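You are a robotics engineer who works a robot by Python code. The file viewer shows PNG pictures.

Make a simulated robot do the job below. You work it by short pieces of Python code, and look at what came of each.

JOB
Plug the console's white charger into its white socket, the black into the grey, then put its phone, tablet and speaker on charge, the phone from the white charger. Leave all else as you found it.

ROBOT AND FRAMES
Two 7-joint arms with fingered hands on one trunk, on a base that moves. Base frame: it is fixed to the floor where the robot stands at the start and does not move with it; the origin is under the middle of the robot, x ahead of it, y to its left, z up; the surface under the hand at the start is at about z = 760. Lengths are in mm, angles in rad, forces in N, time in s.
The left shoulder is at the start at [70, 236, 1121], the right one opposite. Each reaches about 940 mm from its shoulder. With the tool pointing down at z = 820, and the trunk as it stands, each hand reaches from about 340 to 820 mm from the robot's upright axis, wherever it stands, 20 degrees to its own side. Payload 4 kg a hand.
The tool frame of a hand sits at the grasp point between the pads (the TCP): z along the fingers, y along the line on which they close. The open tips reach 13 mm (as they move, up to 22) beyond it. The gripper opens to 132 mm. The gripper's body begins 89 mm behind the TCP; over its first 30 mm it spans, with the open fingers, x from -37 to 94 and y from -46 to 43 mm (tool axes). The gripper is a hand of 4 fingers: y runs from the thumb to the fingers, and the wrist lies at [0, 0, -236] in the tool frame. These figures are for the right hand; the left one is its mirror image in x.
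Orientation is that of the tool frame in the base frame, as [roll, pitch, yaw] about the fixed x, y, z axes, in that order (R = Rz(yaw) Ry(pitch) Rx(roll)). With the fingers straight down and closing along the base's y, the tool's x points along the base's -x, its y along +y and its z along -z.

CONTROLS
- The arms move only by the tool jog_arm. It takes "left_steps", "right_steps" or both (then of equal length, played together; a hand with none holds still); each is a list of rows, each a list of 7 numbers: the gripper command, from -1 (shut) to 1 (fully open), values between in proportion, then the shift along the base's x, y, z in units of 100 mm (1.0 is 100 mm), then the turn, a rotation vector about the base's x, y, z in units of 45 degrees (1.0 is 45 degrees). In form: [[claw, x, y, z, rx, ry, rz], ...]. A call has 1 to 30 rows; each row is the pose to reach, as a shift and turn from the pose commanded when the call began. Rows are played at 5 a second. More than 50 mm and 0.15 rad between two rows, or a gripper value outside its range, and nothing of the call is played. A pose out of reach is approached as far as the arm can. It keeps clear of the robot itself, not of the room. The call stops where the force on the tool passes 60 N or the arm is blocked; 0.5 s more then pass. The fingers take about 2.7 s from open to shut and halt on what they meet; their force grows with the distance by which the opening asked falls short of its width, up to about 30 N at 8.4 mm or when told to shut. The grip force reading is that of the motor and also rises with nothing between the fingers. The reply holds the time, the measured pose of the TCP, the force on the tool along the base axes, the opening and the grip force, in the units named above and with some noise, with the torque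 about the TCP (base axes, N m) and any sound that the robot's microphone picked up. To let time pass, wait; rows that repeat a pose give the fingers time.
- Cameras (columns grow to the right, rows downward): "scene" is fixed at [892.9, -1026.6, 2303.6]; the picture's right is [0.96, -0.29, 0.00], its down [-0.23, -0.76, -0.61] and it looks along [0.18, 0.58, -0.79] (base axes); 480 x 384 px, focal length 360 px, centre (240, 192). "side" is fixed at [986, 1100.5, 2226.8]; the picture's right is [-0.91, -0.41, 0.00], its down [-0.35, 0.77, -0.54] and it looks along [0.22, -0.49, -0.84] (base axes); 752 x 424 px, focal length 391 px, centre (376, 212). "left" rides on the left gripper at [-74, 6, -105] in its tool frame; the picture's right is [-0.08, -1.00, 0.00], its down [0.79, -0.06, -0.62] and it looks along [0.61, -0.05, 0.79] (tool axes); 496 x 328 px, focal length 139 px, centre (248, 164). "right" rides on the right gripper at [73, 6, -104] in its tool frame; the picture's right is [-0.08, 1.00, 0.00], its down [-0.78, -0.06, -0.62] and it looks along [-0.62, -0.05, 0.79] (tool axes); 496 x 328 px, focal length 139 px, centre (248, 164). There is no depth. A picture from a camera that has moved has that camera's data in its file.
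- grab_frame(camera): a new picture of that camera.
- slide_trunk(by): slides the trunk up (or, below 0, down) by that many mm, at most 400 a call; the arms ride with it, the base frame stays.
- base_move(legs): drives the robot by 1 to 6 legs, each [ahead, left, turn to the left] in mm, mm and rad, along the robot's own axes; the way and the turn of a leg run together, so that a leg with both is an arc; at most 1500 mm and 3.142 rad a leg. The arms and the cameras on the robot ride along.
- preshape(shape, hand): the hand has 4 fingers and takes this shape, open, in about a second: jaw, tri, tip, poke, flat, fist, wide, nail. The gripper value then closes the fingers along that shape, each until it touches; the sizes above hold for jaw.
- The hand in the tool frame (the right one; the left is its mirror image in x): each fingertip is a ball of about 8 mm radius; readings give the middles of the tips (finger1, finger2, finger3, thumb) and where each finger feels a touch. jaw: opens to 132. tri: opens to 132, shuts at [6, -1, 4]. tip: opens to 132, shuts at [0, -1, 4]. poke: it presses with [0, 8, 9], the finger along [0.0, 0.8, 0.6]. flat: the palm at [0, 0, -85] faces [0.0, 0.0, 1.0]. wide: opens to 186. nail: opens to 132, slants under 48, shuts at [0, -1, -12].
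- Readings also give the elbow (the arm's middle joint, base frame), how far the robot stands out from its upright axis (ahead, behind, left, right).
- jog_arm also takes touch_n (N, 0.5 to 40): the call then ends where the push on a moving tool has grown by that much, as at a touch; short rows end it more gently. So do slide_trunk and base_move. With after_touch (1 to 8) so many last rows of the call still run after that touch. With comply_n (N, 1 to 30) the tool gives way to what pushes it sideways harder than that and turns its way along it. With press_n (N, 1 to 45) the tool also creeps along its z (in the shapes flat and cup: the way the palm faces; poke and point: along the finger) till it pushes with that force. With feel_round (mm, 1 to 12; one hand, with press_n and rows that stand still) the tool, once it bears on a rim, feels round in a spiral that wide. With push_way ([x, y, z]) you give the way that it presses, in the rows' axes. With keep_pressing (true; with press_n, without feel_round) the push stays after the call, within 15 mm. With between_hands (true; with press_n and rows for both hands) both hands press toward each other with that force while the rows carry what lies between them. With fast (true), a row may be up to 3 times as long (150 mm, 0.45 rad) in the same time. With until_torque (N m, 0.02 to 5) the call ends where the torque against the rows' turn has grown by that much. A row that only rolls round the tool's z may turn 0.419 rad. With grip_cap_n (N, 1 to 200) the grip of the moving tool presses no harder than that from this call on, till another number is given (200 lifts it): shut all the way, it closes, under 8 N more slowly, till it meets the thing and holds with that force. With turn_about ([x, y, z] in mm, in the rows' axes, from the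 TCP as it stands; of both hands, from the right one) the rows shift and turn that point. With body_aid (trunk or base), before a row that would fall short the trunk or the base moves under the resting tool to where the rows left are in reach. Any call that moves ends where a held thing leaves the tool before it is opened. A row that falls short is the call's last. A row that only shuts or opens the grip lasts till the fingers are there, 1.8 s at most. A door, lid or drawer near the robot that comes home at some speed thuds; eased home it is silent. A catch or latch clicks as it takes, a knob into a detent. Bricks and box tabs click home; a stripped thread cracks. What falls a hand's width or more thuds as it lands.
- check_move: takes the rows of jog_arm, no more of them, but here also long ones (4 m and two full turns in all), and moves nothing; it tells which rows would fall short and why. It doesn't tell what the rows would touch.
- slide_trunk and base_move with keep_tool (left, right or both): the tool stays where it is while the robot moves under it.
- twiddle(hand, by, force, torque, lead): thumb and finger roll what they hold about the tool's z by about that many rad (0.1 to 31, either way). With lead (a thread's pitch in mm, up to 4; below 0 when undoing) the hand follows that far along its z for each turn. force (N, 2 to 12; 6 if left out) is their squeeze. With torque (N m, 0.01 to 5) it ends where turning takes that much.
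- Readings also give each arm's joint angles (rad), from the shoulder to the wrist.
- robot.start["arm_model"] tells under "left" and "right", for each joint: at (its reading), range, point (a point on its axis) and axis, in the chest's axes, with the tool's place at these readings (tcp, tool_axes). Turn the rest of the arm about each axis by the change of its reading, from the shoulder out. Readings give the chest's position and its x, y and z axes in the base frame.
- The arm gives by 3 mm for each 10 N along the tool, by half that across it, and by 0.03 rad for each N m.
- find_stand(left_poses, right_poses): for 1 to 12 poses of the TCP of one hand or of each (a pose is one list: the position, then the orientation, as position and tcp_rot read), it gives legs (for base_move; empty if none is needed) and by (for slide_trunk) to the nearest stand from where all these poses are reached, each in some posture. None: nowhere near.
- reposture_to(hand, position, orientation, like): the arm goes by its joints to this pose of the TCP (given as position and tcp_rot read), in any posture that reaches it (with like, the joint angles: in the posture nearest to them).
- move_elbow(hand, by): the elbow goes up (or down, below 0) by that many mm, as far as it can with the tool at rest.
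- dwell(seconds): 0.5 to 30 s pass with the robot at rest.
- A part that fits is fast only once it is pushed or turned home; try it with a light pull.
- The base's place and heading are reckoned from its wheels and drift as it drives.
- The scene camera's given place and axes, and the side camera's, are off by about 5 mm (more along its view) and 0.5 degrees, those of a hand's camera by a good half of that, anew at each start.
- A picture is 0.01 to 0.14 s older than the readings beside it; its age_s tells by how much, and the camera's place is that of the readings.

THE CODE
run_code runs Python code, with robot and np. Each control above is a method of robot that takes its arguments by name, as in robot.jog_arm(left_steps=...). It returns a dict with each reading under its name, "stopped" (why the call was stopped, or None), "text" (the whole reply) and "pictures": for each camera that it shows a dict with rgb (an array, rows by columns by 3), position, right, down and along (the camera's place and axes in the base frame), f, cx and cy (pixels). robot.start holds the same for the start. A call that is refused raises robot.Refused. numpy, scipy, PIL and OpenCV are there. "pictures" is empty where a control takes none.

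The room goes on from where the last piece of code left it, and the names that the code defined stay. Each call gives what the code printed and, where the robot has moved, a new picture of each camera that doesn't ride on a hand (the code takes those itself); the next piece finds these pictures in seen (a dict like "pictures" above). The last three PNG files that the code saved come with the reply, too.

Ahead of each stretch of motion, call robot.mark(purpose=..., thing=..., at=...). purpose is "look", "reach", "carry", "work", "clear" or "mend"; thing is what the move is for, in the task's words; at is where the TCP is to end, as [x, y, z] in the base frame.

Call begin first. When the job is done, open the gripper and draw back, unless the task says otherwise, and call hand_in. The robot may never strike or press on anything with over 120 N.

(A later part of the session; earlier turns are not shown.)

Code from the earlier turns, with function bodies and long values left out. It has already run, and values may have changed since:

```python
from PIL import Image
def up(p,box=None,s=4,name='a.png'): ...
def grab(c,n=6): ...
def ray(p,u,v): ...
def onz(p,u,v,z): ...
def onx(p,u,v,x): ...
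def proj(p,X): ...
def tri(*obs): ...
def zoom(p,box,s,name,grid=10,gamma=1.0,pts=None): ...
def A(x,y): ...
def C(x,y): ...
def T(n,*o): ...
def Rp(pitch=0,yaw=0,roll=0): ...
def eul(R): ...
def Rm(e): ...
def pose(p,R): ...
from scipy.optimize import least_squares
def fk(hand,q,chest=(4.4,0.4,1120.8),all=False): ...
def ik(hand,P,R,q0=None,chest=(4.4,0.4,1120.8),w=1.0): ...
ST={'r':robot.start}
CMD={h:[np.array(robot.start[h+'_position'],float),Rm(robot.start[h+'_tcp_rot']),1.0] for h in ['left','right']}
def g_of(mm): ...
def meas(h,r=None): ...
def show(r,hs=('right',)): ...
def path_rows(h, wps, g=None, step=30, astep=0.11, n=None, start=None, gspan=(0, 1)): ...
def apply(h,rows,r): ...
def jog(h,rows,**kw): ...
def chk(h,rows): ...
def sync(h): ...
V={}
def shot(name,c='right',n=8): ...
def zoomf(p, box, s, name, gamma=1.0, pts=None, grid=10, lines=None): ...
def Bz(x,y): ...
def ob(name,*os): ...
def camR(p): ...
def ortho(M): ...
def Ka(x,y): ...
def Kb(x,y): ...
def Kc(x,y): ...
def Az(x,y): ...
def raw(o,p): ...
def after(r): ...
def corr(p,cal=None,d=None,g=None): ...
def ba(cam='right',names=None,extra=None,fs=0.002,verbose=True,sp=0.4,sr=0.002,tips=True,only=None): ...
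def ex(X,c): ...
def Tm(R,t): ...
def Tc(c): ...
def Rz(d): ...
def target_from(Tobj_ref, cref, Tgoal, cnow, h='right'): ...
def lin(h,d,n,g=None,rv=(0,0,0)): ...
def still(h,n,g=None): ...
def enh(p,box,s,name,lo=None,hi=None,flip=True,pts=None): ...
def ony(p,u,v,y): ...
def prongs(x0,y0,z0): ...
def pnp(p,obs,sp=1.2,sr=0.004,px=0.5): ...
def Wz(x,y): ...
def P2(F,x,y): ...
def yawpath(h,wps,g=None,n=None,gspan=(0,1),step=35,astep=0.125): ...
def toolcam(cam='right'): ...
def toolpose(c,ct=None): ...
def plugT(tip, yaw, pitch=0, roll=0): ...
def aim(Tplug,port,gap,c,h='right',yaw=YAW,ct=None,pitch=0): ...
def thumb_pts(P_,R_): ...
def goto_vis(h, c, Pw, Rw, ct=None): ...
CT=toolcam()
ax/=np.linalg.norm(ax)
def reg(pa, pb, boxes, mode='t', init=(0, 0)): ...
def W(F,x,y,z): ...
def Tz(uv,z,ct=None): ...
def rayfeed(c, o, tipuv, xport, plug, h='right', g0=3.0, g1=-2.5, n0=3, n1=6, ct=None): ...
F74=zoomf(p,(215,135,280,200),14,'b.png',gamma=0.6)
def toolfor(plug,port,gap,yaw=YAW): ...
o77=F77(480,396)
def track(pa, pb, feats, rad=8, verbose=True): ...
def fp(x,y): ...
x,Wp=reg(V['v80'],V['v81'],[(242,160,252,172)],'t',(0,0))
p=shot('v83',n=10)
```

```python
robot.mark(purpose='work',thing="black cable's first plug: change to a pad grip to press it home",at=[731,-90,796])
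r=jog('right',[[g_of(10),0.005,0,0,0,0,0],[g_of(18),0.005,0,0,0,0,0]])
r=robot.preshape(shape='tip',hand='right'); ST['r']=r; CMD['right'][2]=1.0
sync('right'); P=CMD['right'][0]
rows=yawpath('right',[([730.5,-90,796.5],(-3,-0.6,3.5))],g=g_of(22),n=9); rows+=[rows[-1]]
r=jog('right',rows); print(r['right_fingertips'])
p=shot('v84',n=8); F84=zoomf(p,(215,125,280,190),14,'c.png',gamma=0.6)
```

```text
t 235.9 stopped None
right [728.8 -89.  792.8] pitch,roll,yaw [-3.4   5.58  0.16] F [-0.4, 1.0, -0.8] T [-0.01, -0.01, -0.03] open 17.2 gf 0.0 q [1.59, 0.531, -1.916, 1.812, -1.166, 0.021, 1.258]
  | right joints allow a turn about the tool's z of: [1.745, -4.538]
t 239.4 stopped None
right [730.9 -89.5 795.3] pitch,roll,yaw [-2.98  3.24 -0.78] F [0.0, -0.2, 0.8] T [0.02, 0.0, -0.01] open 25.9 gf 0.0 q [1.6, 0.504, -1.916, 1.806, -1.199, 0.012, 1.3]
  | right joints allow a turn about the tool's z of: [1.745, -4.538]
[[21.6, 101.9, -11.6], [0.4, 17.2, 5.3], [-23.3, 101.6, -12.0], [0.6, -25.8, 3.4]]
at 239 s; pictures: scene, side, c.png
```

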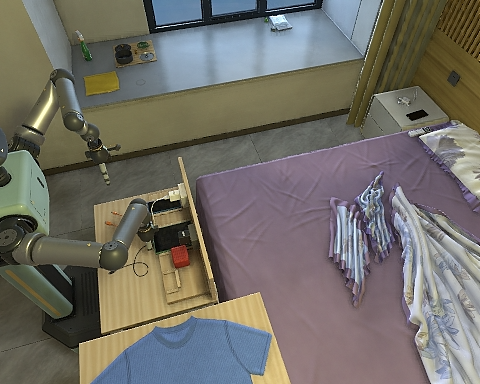

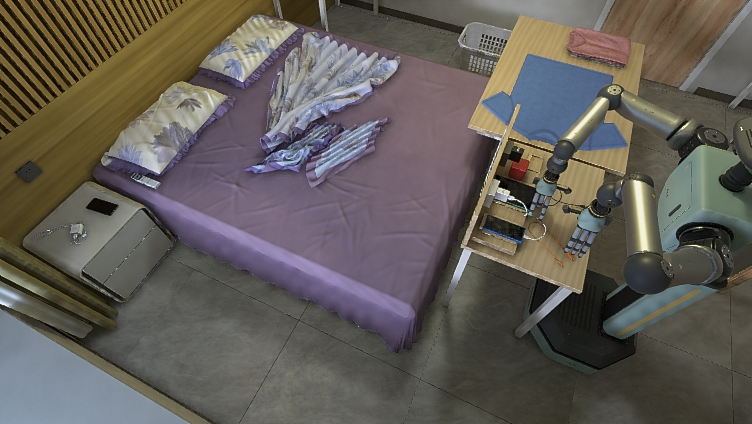

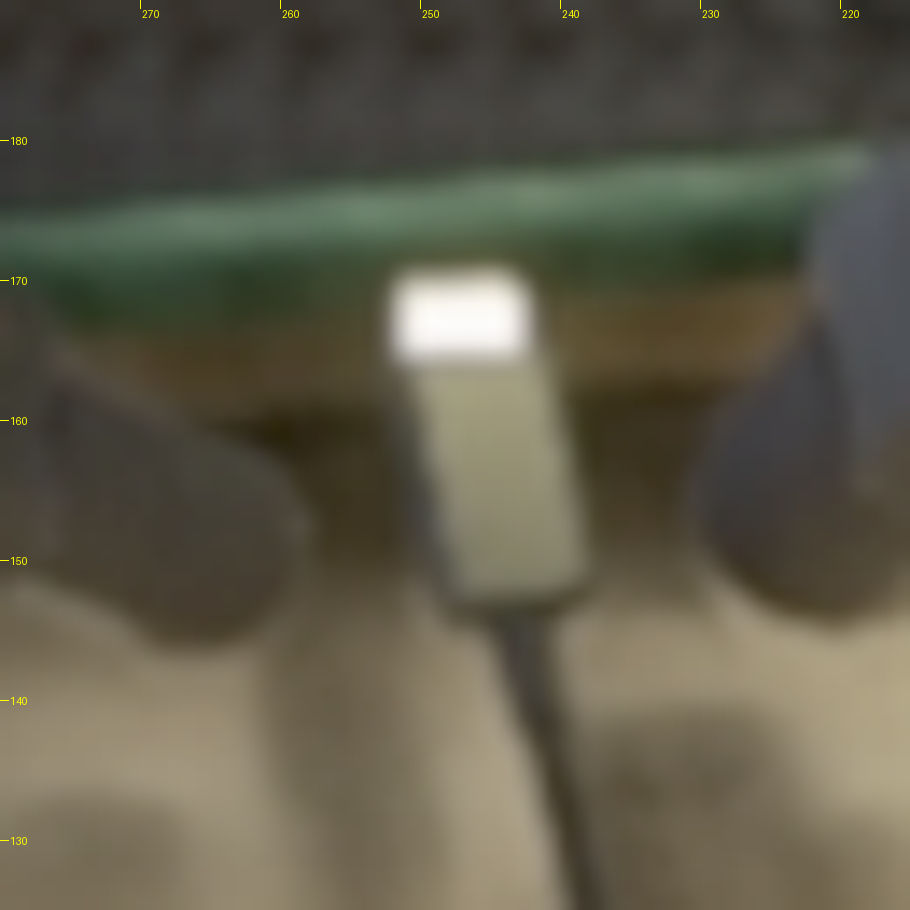

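```python
def fitplug(F,xy,Lb,Lm,hb,hm,ztip,ct=None,guess=(0,10)):
    # xy: picture points of tip top edge, shoulder top edge, rear top edge; ztip: tool z of the tip's centre (prior)
    ct=ct or CT
    def model(x):
        T=plugT(x[:3],x[3],x[4]); return [T[:3,3]+T[:3,:3]@np.array(q) for q in ([0,0,hm/2],[-Lm,0,hb/2],[-Lm-Lb,0,hb/2])],T
    obs=[np.array(F(*a)[1:]) for a in xy]
    def f(x):
        m,_=model(x); return np.r_[np.concatenate([(proj(ct,q)-o)/0.35 for q,o in zip(m,obs)]),(x[2]-ztip)/0.5]
    s=least_squares(f,[-20,-2,ztip,*guess]); print('tip',s.x[:3].round(1),'yaw,pitch',s.x[3:].round(1),'res',(s.fun*0.35).round(1)); return model(s.x)[1]
for F,xy,zt in [(F74,[(441,320),(443,382),(458,583)],-6.6),(F84,[(461,274),(474,357),(521,594)],0.5)]:
    T=fitplug(F,xy,17.5,7.0,6.0,2.5,zt)
print('pinch point',(T[:3,3]-T[:3,0]*19.5).round(1))
```

```text
tip [-22.2  -1.4  -6.6] yaw,pitch [-1.3  1.5] res [ 0.1 -0.1 -0.1  0.2  0.  -0.1  0. ]
tip [-19.9  -2.6   0.5] yaw,pitch [ 6.8 25.1] res [ 0.2 -0.  -0.2 -0.1  0.1  0.1 -0. ]
pinch point [-2.4 -4.6  8.8]
at 239 s; pictures: none, as the robot has not moved
```

```python
dW=CMD['right'][1]@np.array([-2.2,-2.0,5.3]); print(dW)
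rows=[[g_of(w),*(dW*f/100),0,0,0] for w,f in ((20,0.5),(17,1))]+[[-1,*(dW/100),0,0,0]]*2
r=jog('right',rows,grip_cap_n=6); print(r['right_fingertips'])
p=shot('v85',n=6); F85=zoomf(p,(215,125,280,190),14,'b.png',gamma=0.6)
rows=[[-1,*(np.array(d)/100),0,0,0] for d in ([-0.4,0.3,2.2],[-0.6,0.6,4.5],[-0.5,0.8,6.7])]
r=jog('right',rows); print(r['right_fingertips'])
p=shot('v86',n=8); F86=zoomf(p,(215,125,280,190),14,'c.png',gamma=0.6)
```

```text
[ 1.90205184 -1.68613702 -5.51988594]
t 241.6 stopped None
right [732.1 -91.  790.3] pitch,roll,yaw [-2.98  3.24 -0.72] F [-0.3, 0.4, 0.3] T [0.08, -0.01, 0.03] open 6.8 gf 2.7 q [1.592, 0.504, -1.922, 1.796, -1.192, 0.005, 1.288]
  | left_mean force: [0.25, -0.14, 0.01]
  | right_mean force: [-0.48, 0.54, -0.19]
  | right joints allow a turn about the tool's z of: [1.745, -4.538]
[[23.2, 88.1, -2.2], [0.3, 3.9, 3.4], [-23.0, 86.4, 0.4], [0.3, -12.6, 2.4]]
t 243.1 stopped None
right [730.6 -89.8 797.1] pitch,roll,yaw [-2.98  3.24 -0.78] F [-0.2, 0.7, 0.3] T [0.01, -0.02, 0.0] open 0.1 gf 2.9 q [1.6, 0.506, -1.915, 1.806, -1.203, 0.012, 1.297]
  | right joints allow a turn about the tool's z of: [1.745, -4.538]
[[22.9, 90.7, -2.7], [-0.4, 1.6, 4.1], [-23.3, 91.6, -3.1], [0.9, -10.3, 3.9]]
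at 243 s; pictures: scene, side, b.png, c.png
```

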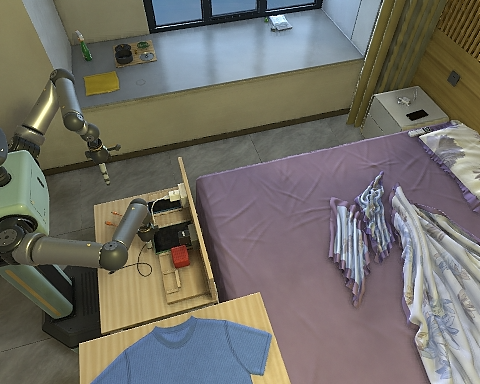

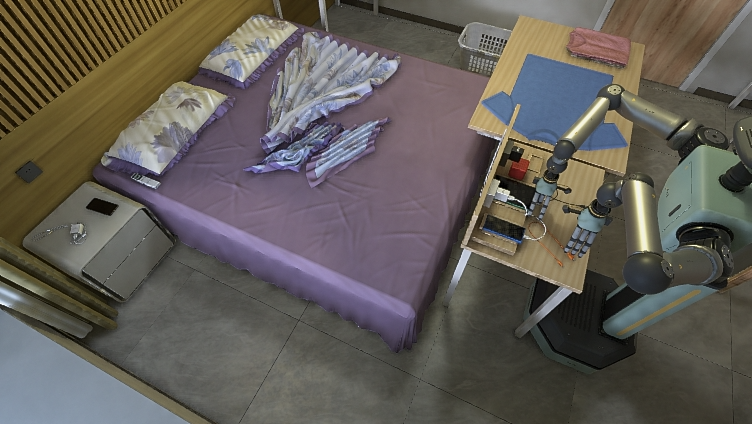

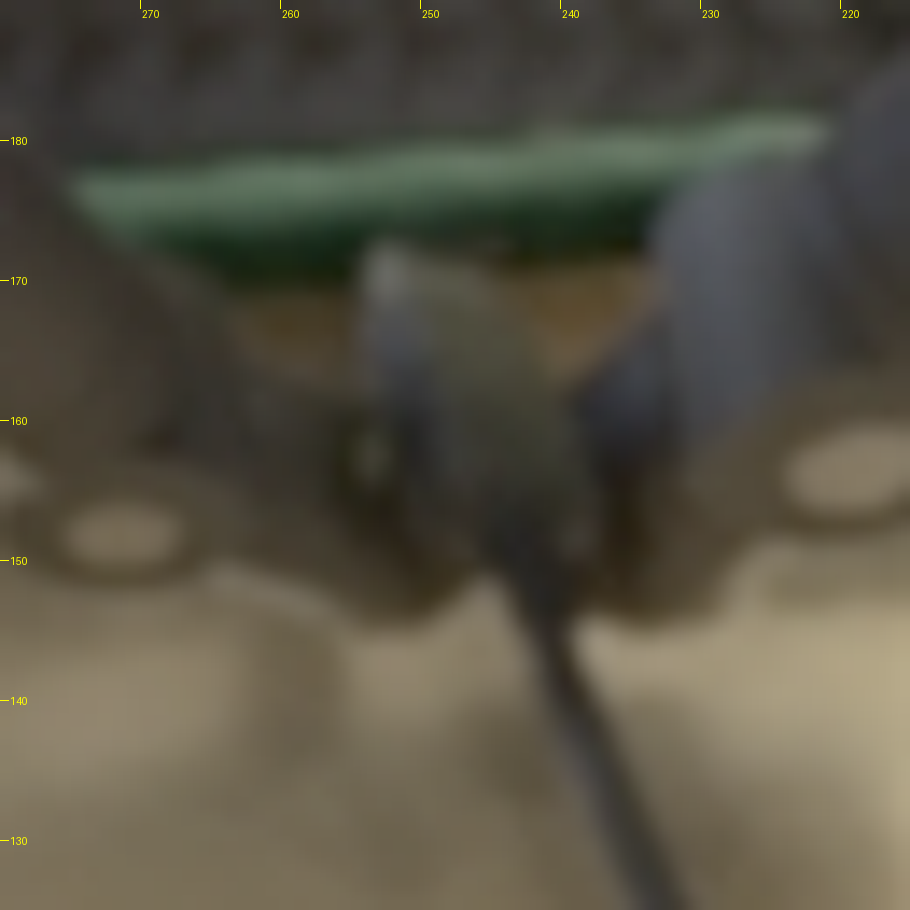

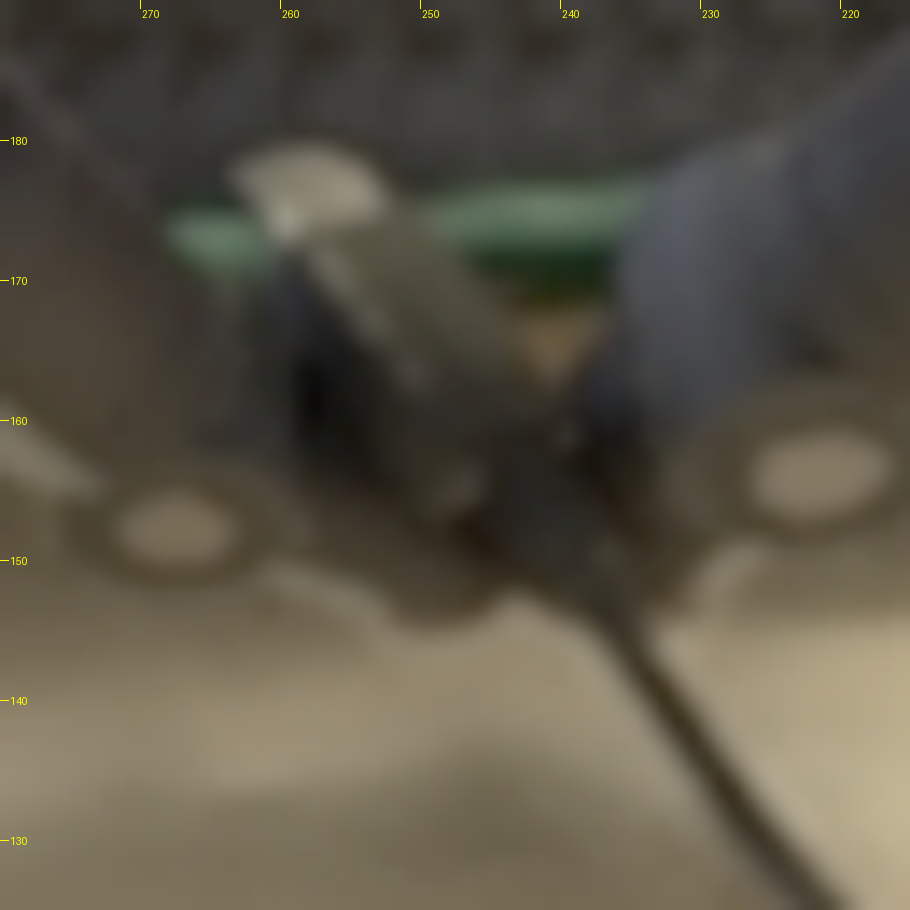

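```python
robot.mark(purpose='mend',thing="black cable's first plug: lay it on the table",at=[700,-92,777])
sync('right')
rows=yawpath('right',[([714,-90,795],(-2,0,2)),([701,-91,778],(0,3,0.6))],g=-1,n=7)
r=jog('right',rows)
rows=[[g_of(w),0,0,0,0,0,0] for w in (8,16,24,34)]
r=jog('right',rows)
r=robot.preshape(shape='nail',hand='right'); ST['r']=r; CMD['right'][2]=1.0
p=shot('v87',n=8); F87=zoomf(p,(200,100,300,200),9,'c.png',gamma=0.7)
Image.fromarray(p['rgb']).rotate(180).resize((992,656),Image.BICUBIC).save('a.png')
```

```text
t 245.1 stopped None
right [703.3 -90.8 778.6] pitch,roll,yaw [0.11 0.84 2.84] F [-0.4, 1.0, -0.3] T [0.0, 0.02, 0.02] open 0.1 gf 5.1 q [1.573, 0.497, -1.944, 1.915, -1.203, -0.124, 1.344]
  | right joints allow a turn about the tool's z of: [1.745, -4.538]
t 247.5 stopped None
right [703.3 -90.7 778.8] pitch,roll,yaw [0.11 0.84 2.84] F [0.4, -0.4, 0.3] T [0.0, -0.06, 0.0] open 34.8 gf 0.0 q [1.573, 0.497, -1.943, 1.915, -1.203, -0.122, 1.344]
  | left_mean force: [-0.02, 0.01, 0.16]
  | right_mean force: [0.11, 0.09, -0.28]
  | right joints allow a turn about the tool's z of: [1.745, -4.538]
at 248 s; pictures: scene, side, c.png, a.png
```

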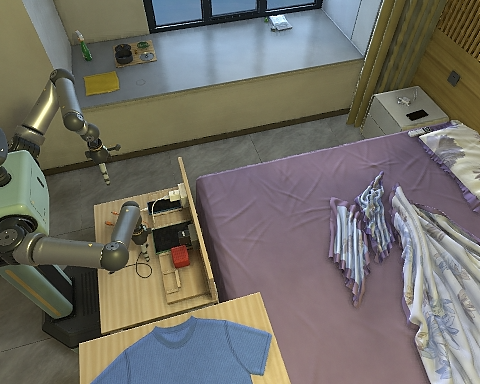

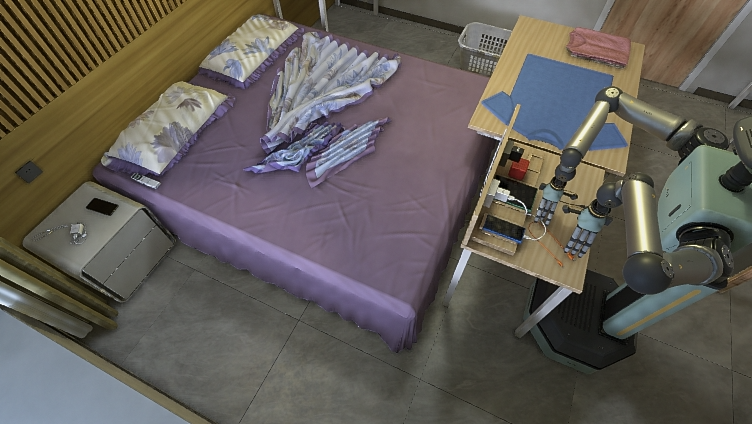

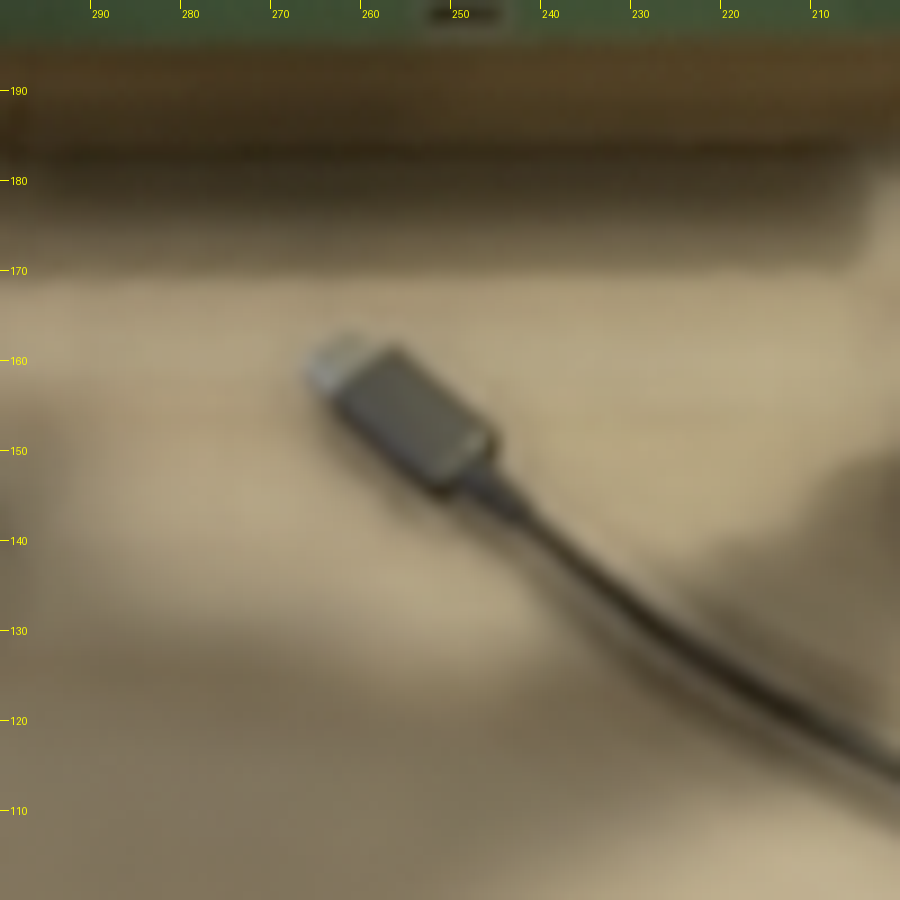

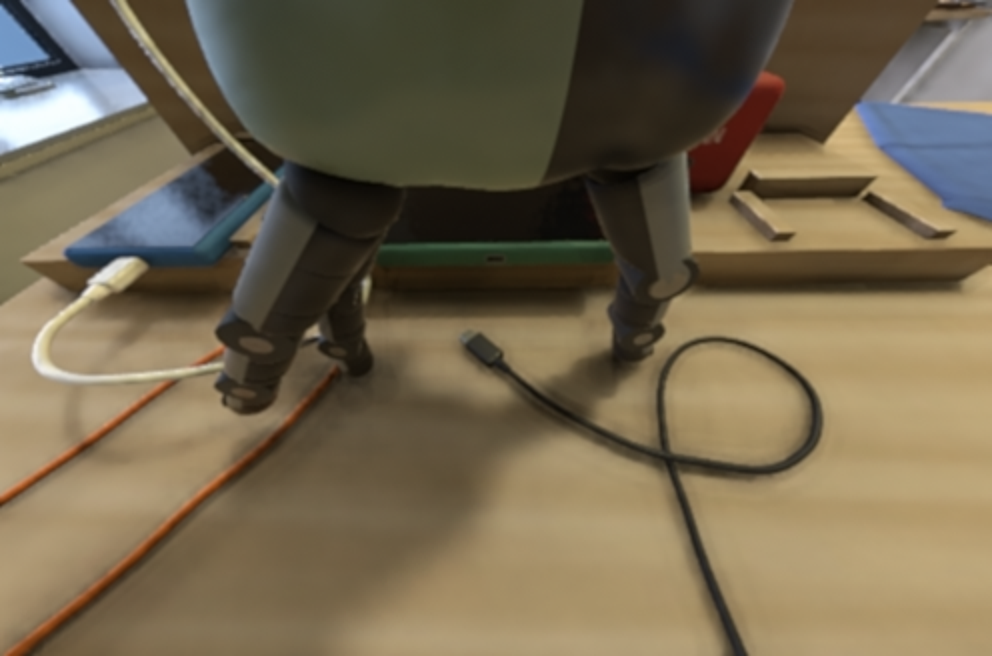

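```python
c=corr(V['v87']); print(toolpose(c)[:3,3].round(1))
Q={k:W(F87,*a) for k,a in dict(tipL=(303,368,764.8),tipR=(352,333,764.8),shL=(336,398,766),shR=(396,346,766),reL=(436,484,766),reR=(495,430,766),sr=(530,515,763.6),reBotL=(440,499,761)).items()}
for k,v in Q.items(): print(k,v.round(1))
shB=(Q['shL']+Q['shR'])/2; reB=(Q['reL']+Q['reR'])/2; d=shB-reB; print(shB.round(1),np.linalg.norm(d).round(1),np.degrees(np.arctan2(d[1],d[0])).round(1),np.linalg.norm(Q['shL']-Q['shR']).round(1))
d=(Q['tipL']+Q['tipR'])/2-Q['sr']; print(np.linalg.norm(d).round(1),np.degrees(np.arctan2(d[1],d[0])).round(1))
F87p=enh(V['v87'],(225,185,275,215),18,'b.png')
o87=F87(465,14)
print('port',tri((corr(V['v77']),*o77[1:]),(c,*o87[1:])),onx(c,*o87[1:],749).round(1))
```

```text
[702.7 -90.8 777. ]
tipL [717.5 -71.1 764.8]
tipR [722.7 -76.9 764.8]
shL [712.  -75.5 766. ]
shR [719.6 -82.6 766. ]
reL [699.8 -87.4 766. ]
reR [706.9 -94.3 766. ]
sr [696.9 -98.  763.6]
reBotL [700.8 -87.7 761. ]
[715.8 -79.  766. ] 17.2 43.5 10.3
33.3 45.9
port (array([751.86362695, -92.05114106, 790.87130814]), [[0.0, -0.0], [-0.0, 0.0]]) [749.  -92.  793.1]
at 248 s; pictures: b.png
```

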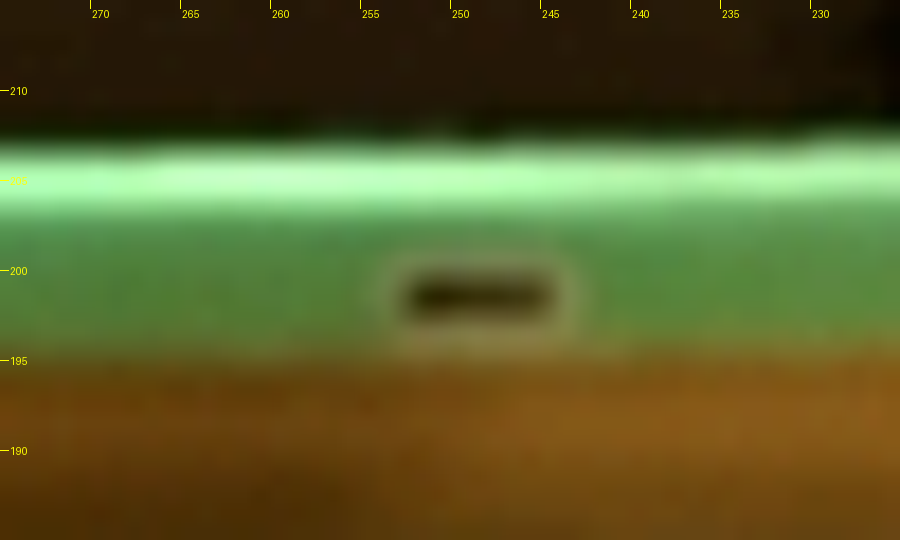

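```python
for nm,pts,z in [('white',[(42,350),(75,378),(150,377),(220,368),(315,340)],766),('orange1',[(10,648),(200,500),(280,428),(335,372)],762.5),('orange2',[(5,497),(150,400),(220,350)],762.5),('black',[(560,410),(620,443),(690,463),(780,464),(818,410),(770,355),(715,339),(670,365),(662,430),(700,550),(738,650)],762.5)]:
    print(nm,[onz(c,*fp(*q),z).round(0)[:2].tolist() for q in pts])
sc=grab('scene',8); zoom(sc,(95,235,175,300),11,'b.png')
```

```text
white [[715.0, 155.0], [697.0, 120.0], [697.0, 82.0], [701.0, 50.0], [717.0, 8.0]]
orange1 [[605.0, 60.0], [643.0, 26.0], [671.0, 8.0], [699.0, -8.0]]
orange2 [[646.0, 105.0], [686.0, 78.0], [715.0, 61.0]]
black [[676.0, -120.0], [661.0, -144.0], [652.0, -170.0], [651.0, -207.0], [673.0, -239.0], [703.0, -236.0], [714.0, -212.0], [698.0, -181.0], [666.0, -164.0], [624.0, -161.0], [601.0, -161.0]]
at 248 s; pictures: b.png
```

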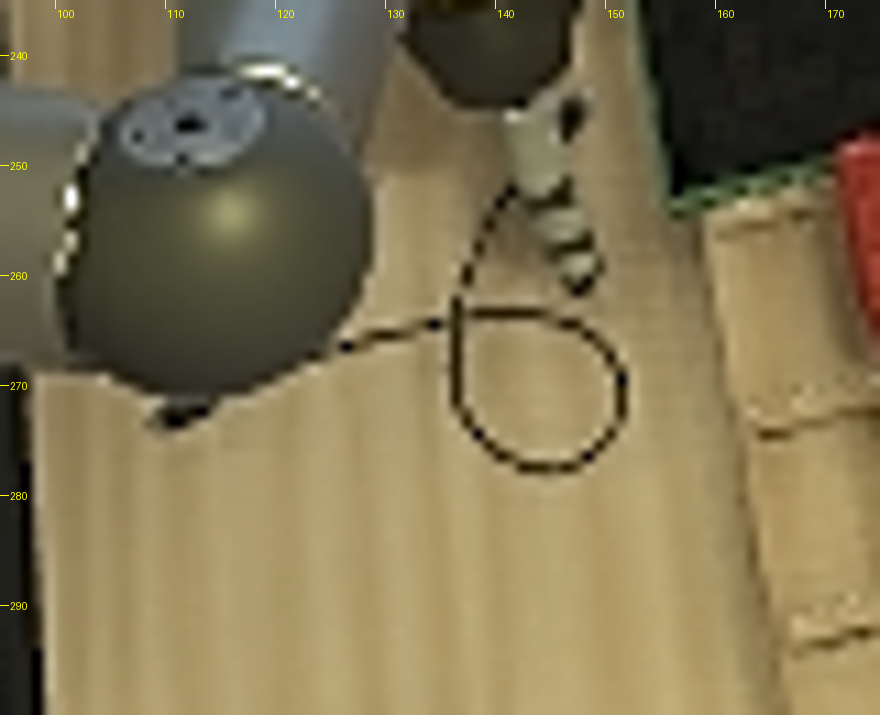

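```python
robot.mark(purpose='mend',thing="black cable's first plug: slide it clear of the tablet and take it",at=[686,-94,757])
u_=Rz(45)[:,0]; pinch=shB-9*u_
Rw=Rp(0,26,1.2); Pw=pinch-Rw@np.array([0,-2,-11.5]); Pw[2]=757.5
sync('right'); Pt,Rt=goto_vis('right',c,Pw,Rw); print(Pt)
P0=CMD['right'][0].copy()
# close to the slanted range first (tips rise), then go down
rows=path_rows('right',[(np.r_[(P0[:2]+Pt[:2])/2,781],Rp(0,6,1))],g=g_of(40),n=7)
r=jog('right',rows)
r=jog('right',path_rows('right',[(Pt,Rt)],g=g_of(24),n=6)); print(r['right_fingertips'])
p=shot('v88',n=6); F88=zoomf(p,(215,135,280,200),14,'b.png',gamma=0.7)
```

```text
[708.95566108 -82.96788186 759.22021834]
t 250.3 stopped None
right [703.6 -88.4 778.8] pitch,roll,yaw [-0.29  0.78  6.39] F [0.0, 0.8, -0.3] T [0.01, 0.03, -0.02] open 52.5 gf 3.0 q [1.578, 0.483, -1.944, 1.901, -1.206, -0.106, 1.283]
  | right joints allow a turn about the tool's z of: [1.745, -4.538]
t 252.3 stopped None
right [706.9 -85.5 757.1] pitch,roll,yaw [-0.06  0.95 26.33] F [-0.5, -0.9, 0.1] T [0.05, 0.02, -0.01] open 26.8 gf 3.2 q [1.583, 0.452, -2.012, 1.864, -1.131, -0.103, 0.923]
  | right joints allow a turn about the tool's z of: [2.094, -4.014]
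[[23.1, 100.0, -9.8], [0.1, 19.2, -11.3], [-23.3, 100.8, -10.9], [0.7, -24.0, -13.6]]
at 252 s; pictures: scene, side, b.png
```

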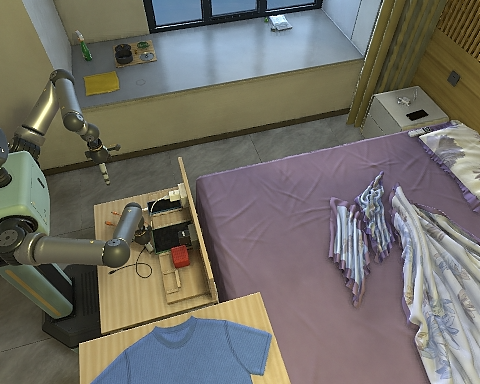

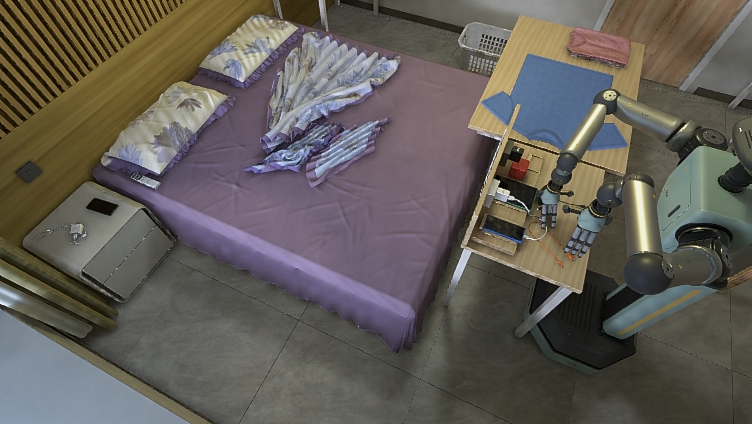

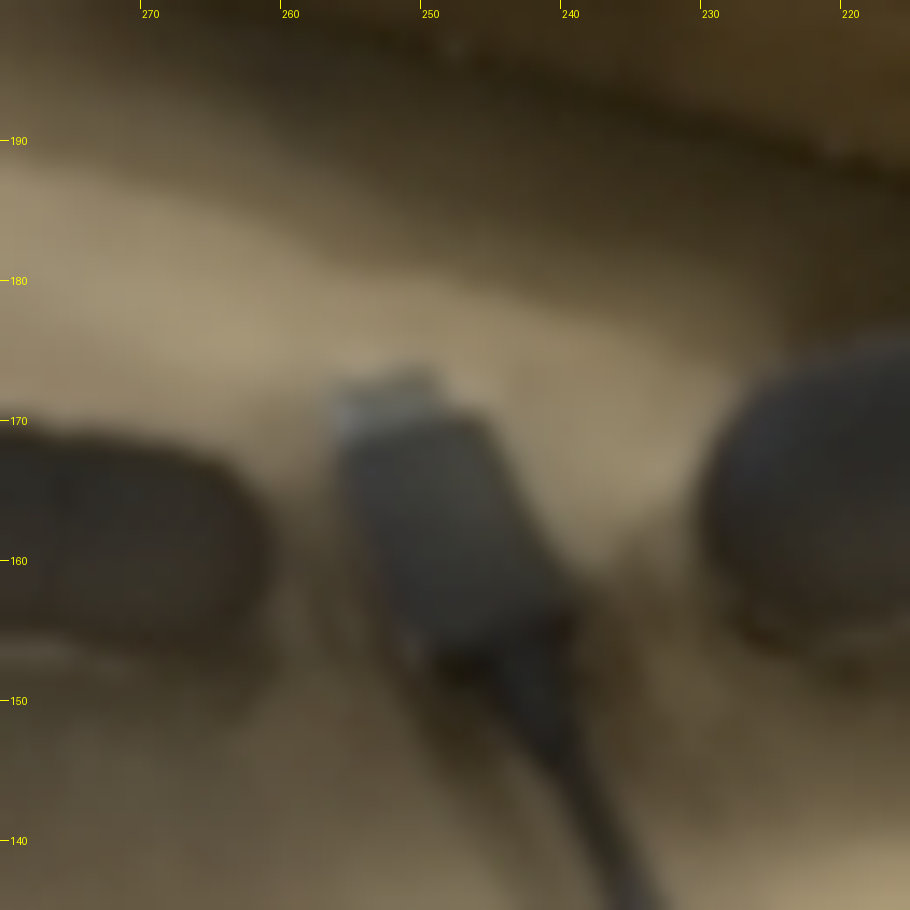

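```python
r=jog('right',still('right',2,-1),grip_cap_n=8); print(r['right_fingertips'])
p=shot('v89',n=4); F89=zoomf(p,(215,135,280,200),14,'a.png',gamma=0.7)
r=jog('right',path_rows('right',[(CMD['right'][0]+[-24,-8,0.3],CMD['right'][1])],g=-1,n=5))
r=jog('right',still('right',2,g_of(21)))
p=shot('v90',n=6); F90=zoomf(p,(215,135,280,200),14,'b.png',gamma=0.7)
```

```text
t 253.8 stopped None
right [707.4 -82.8 758.2] pitch,roll,yaw [ 0.06  1.01 26.33] F [-0.2, 0.3, 2.1] T [0.07, 0.06, 0.0] open 6.3 gf 7.6 q [1.585, 0.45, -2.011, 1.864, -1.133, -0.101, 0.925]
  | left_mean force: [0.08, -0.08, 0.04]
  | right_mean force: [0.03, -0.11, 0.42]
  | right_touch: [[23.0, 96.3, 1.6], [-2.7, 3.6, -5.8], -, [1.7, -9.6, -6.8]]
  | right joints allow a turn about the tool's z of: [2.094, -4.014]
[[23.8, 96.0, -6.0], [-0.5, 9.4, -10.8], [-23.6, 96.6, -7.9], [0.2, -15.4, -12.5]]
t 255.6 stopped None
right [684.7 -90.3 761.8] pitch,roll,yaw [ 0.11  2.04 25.82] F [3.0, 0.9, 7.5] T [0.59, 0.38, -0.29] open 5.0 gf 8.4 q [1.581, 0.501, -2.007, 1.95, -1.131, -0.131, 0.96]
  | right_touch: [[23.0, 88.2, 3.6], [0.2, 3.4, -3.8], [-22.7, 87.9, 4.8], [0.3, -8.9, -3.8]]
  | right joints allow a turn about the tool's z of: [2.094, -4.189]
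t 258.0 stopped None
right [685.7 -90.1 762.6] pitch,roll,yaw [-0.06  2.78 25.59] F [0.2, -0.2, -0.3] T [-0.02, 0.01, -0.02] open 21.1 gf 0.0 q [1.581, 0.508, -2.002, 1.948, -1.127, -0.119, 0.956]
  | left_mean force: [0.03, 0.19, -0.02]
  | right_mean force: [0.26, -0.01, 0.44]
  | right joints allow a turn about the tool's z of: [2.094, -4.189]
at 258 s; pictures: scene, side, a.png, b.png
```

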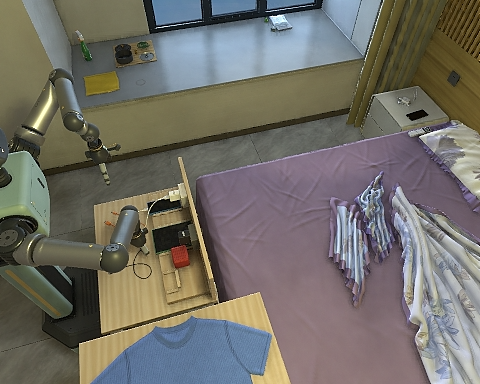

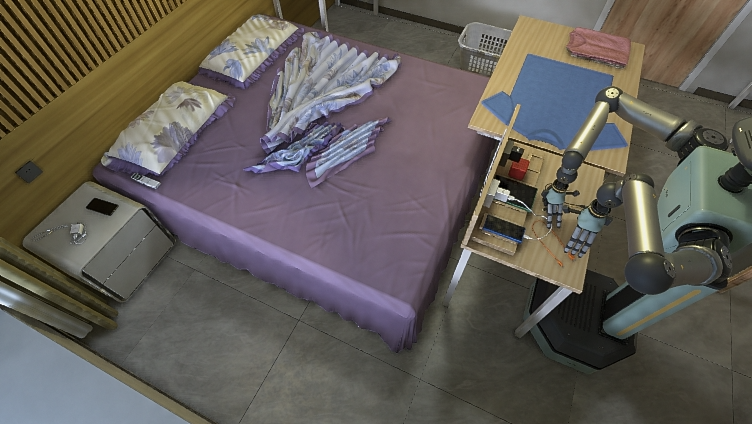

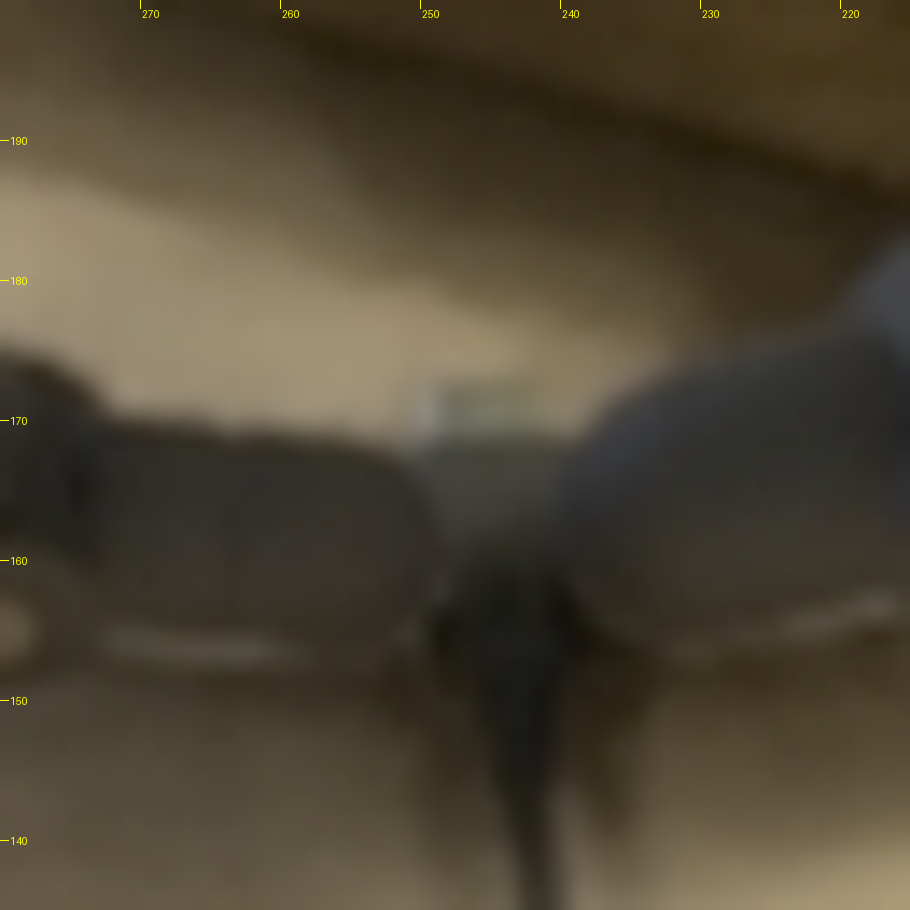

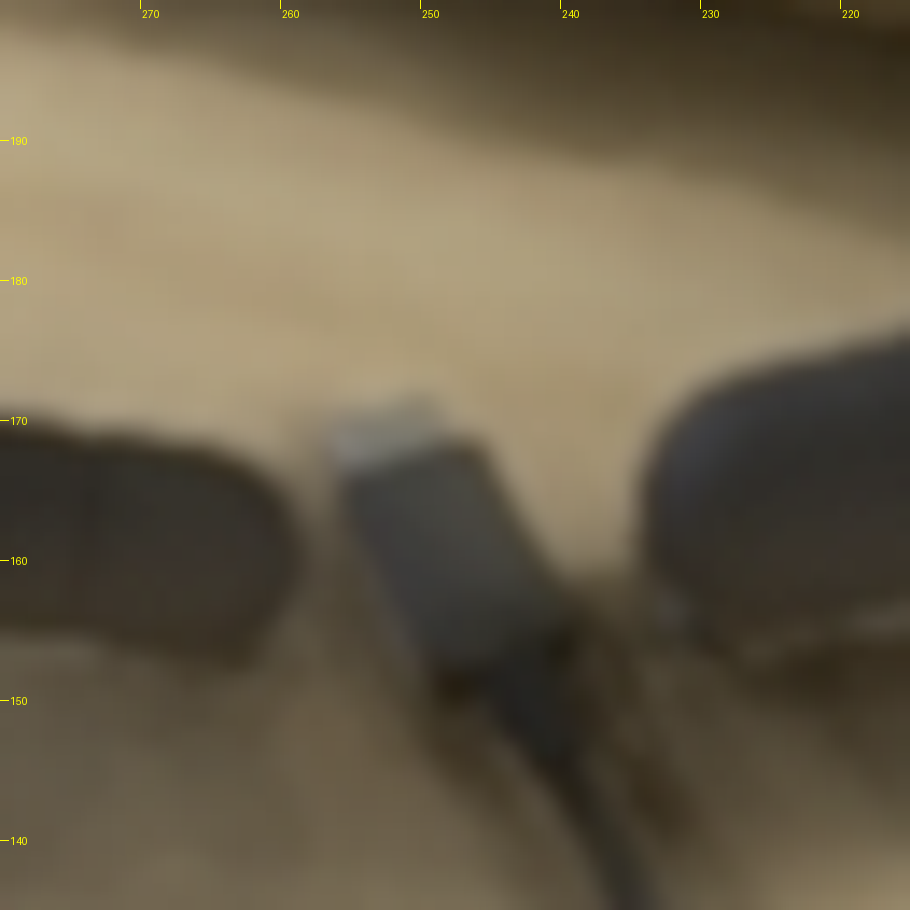

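```python
sync('right'); c=corr(V['v90']); print(toolpose(c)[:3,3].round(1))
sh=W(F90,410,456,766.5); tp=W(F90,378,405,765); sr=W(F90,553,755,763.6); d=tp-sr; yw=np.degrees(np.arctan2(d[1],d[0])); print(sh.round(1),yw)
u_=Rz(yw)[:,0]; pinch=sh-12*u_
Rw=Rp(0,yw-2,0.6); Pw=pinch-Rw@np.array([0,-2.2,-11.5]); Pw[2]=758
Pt,Rt=goto_vis('right',c,Pw,Rw); Pt[2]=758.5; print(Pt)
r=jog('right',path_rows('right',[(Pt,Rt)],g=g_of(21),n=4))
r=jog('right',still('right',3),press_n=4)
p=shot('v91',n=6); F91=zoomf(p,(215,135,280,200),14,'b.png',gamma=0.7)
```

```text
[685.1 -89.1 762.7]
[696.3 -82.5 766.5] 43.49488788184218
[686.88603726 -89.76283751 758.5       ]
t 259.3 stopped None
right [687.1 -90.3 756.7] pitch,roll,yaw [ 0.23 -0.84 41.63] F [3.1, 2.1, 6.4] T [0.28, 0.28, -0.36] open 21.6 gf 0.1 q [1.593, 0.454, -2.04, 1.948, -1.138, -0.162, 0.731]
  | right_touch: [-, [-0.4, 18.2, -4.1], -, [-0.2, -19.7, -2.7]]
  | right joints allow a turn about the tool's z of: [2.269, -3.84]
t 260.1 stopped None
right [686.7 -90.4 757.7] pitch,roll,yaw [ 0.29 -0.61 41.57] F [3.9, 2.8, 5.4] T [0.25, 0.24, -0.37] open 19.7 gf 0.1 q [1.595, 0.457, -2.039, 1.951, -1.138, -0.159, 0.73]
  | left_mean force: [-0.03, 0.06, 0.01]
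  | right_mean force: [3.64, 2.11, 6.26]
  | right_touch: [-, [2.2, 16.0, -1.7], -, -]
  | right joints allow a turn about the tool's z of: [2.269, -3.84]
at 260 s; pictures: scene, side, b.png
```

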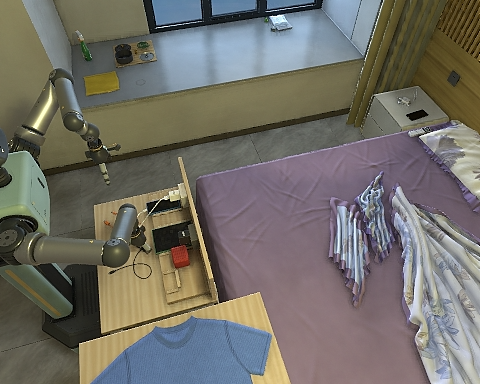

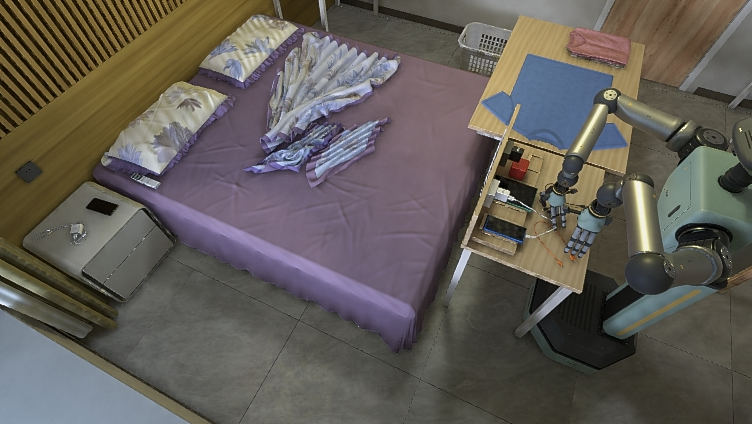

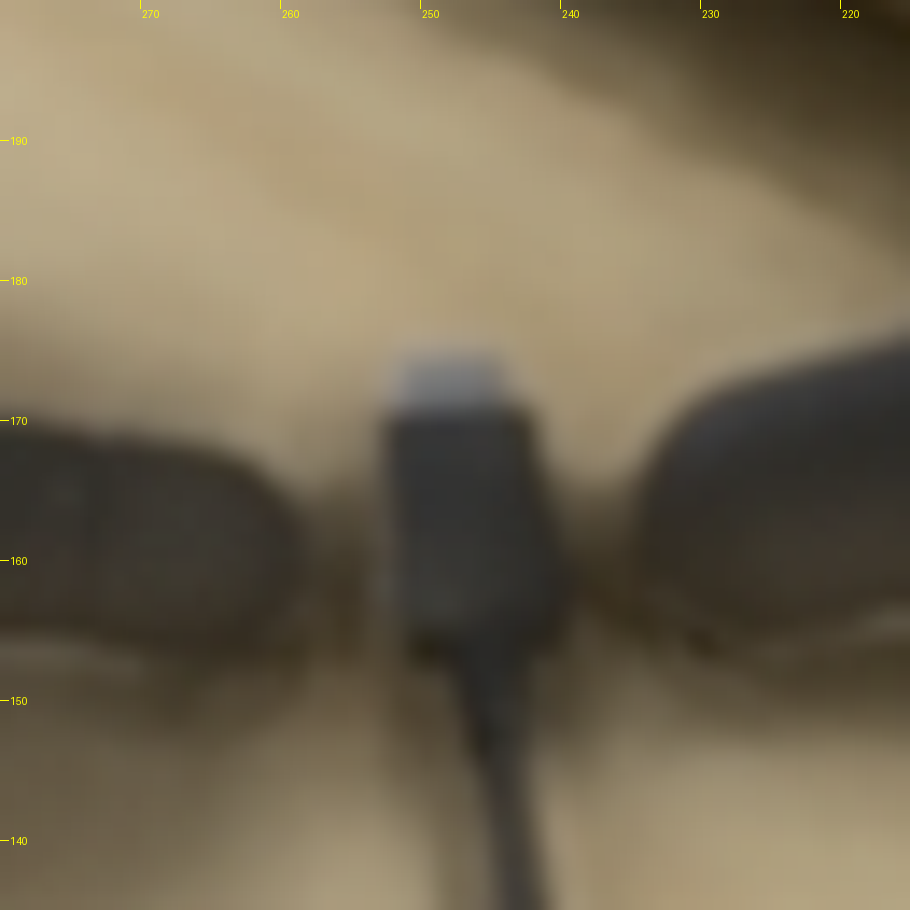

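```python
Image.fromarray(V['v91']['rgb']).rotate(180).resize((992,656),Image.BICUBIC).save('a.png')
sd=grab('side',8); zoom(sd,(490,175,600,275),9,'b.png'); sc=grab('scene',8); zoom(sc,(100,180,190,270),10,'c.png'); print(ST['r']['right_fingertips'])
```

```text
[[23.0, 101.5, -12.5], [-0.2, 18.3, -9.0], [-23.1, 103.4, -12.4], [-0.4, -20.5, -11.2]]
at 260 s; pictures: a.png, b.png, c.png
```

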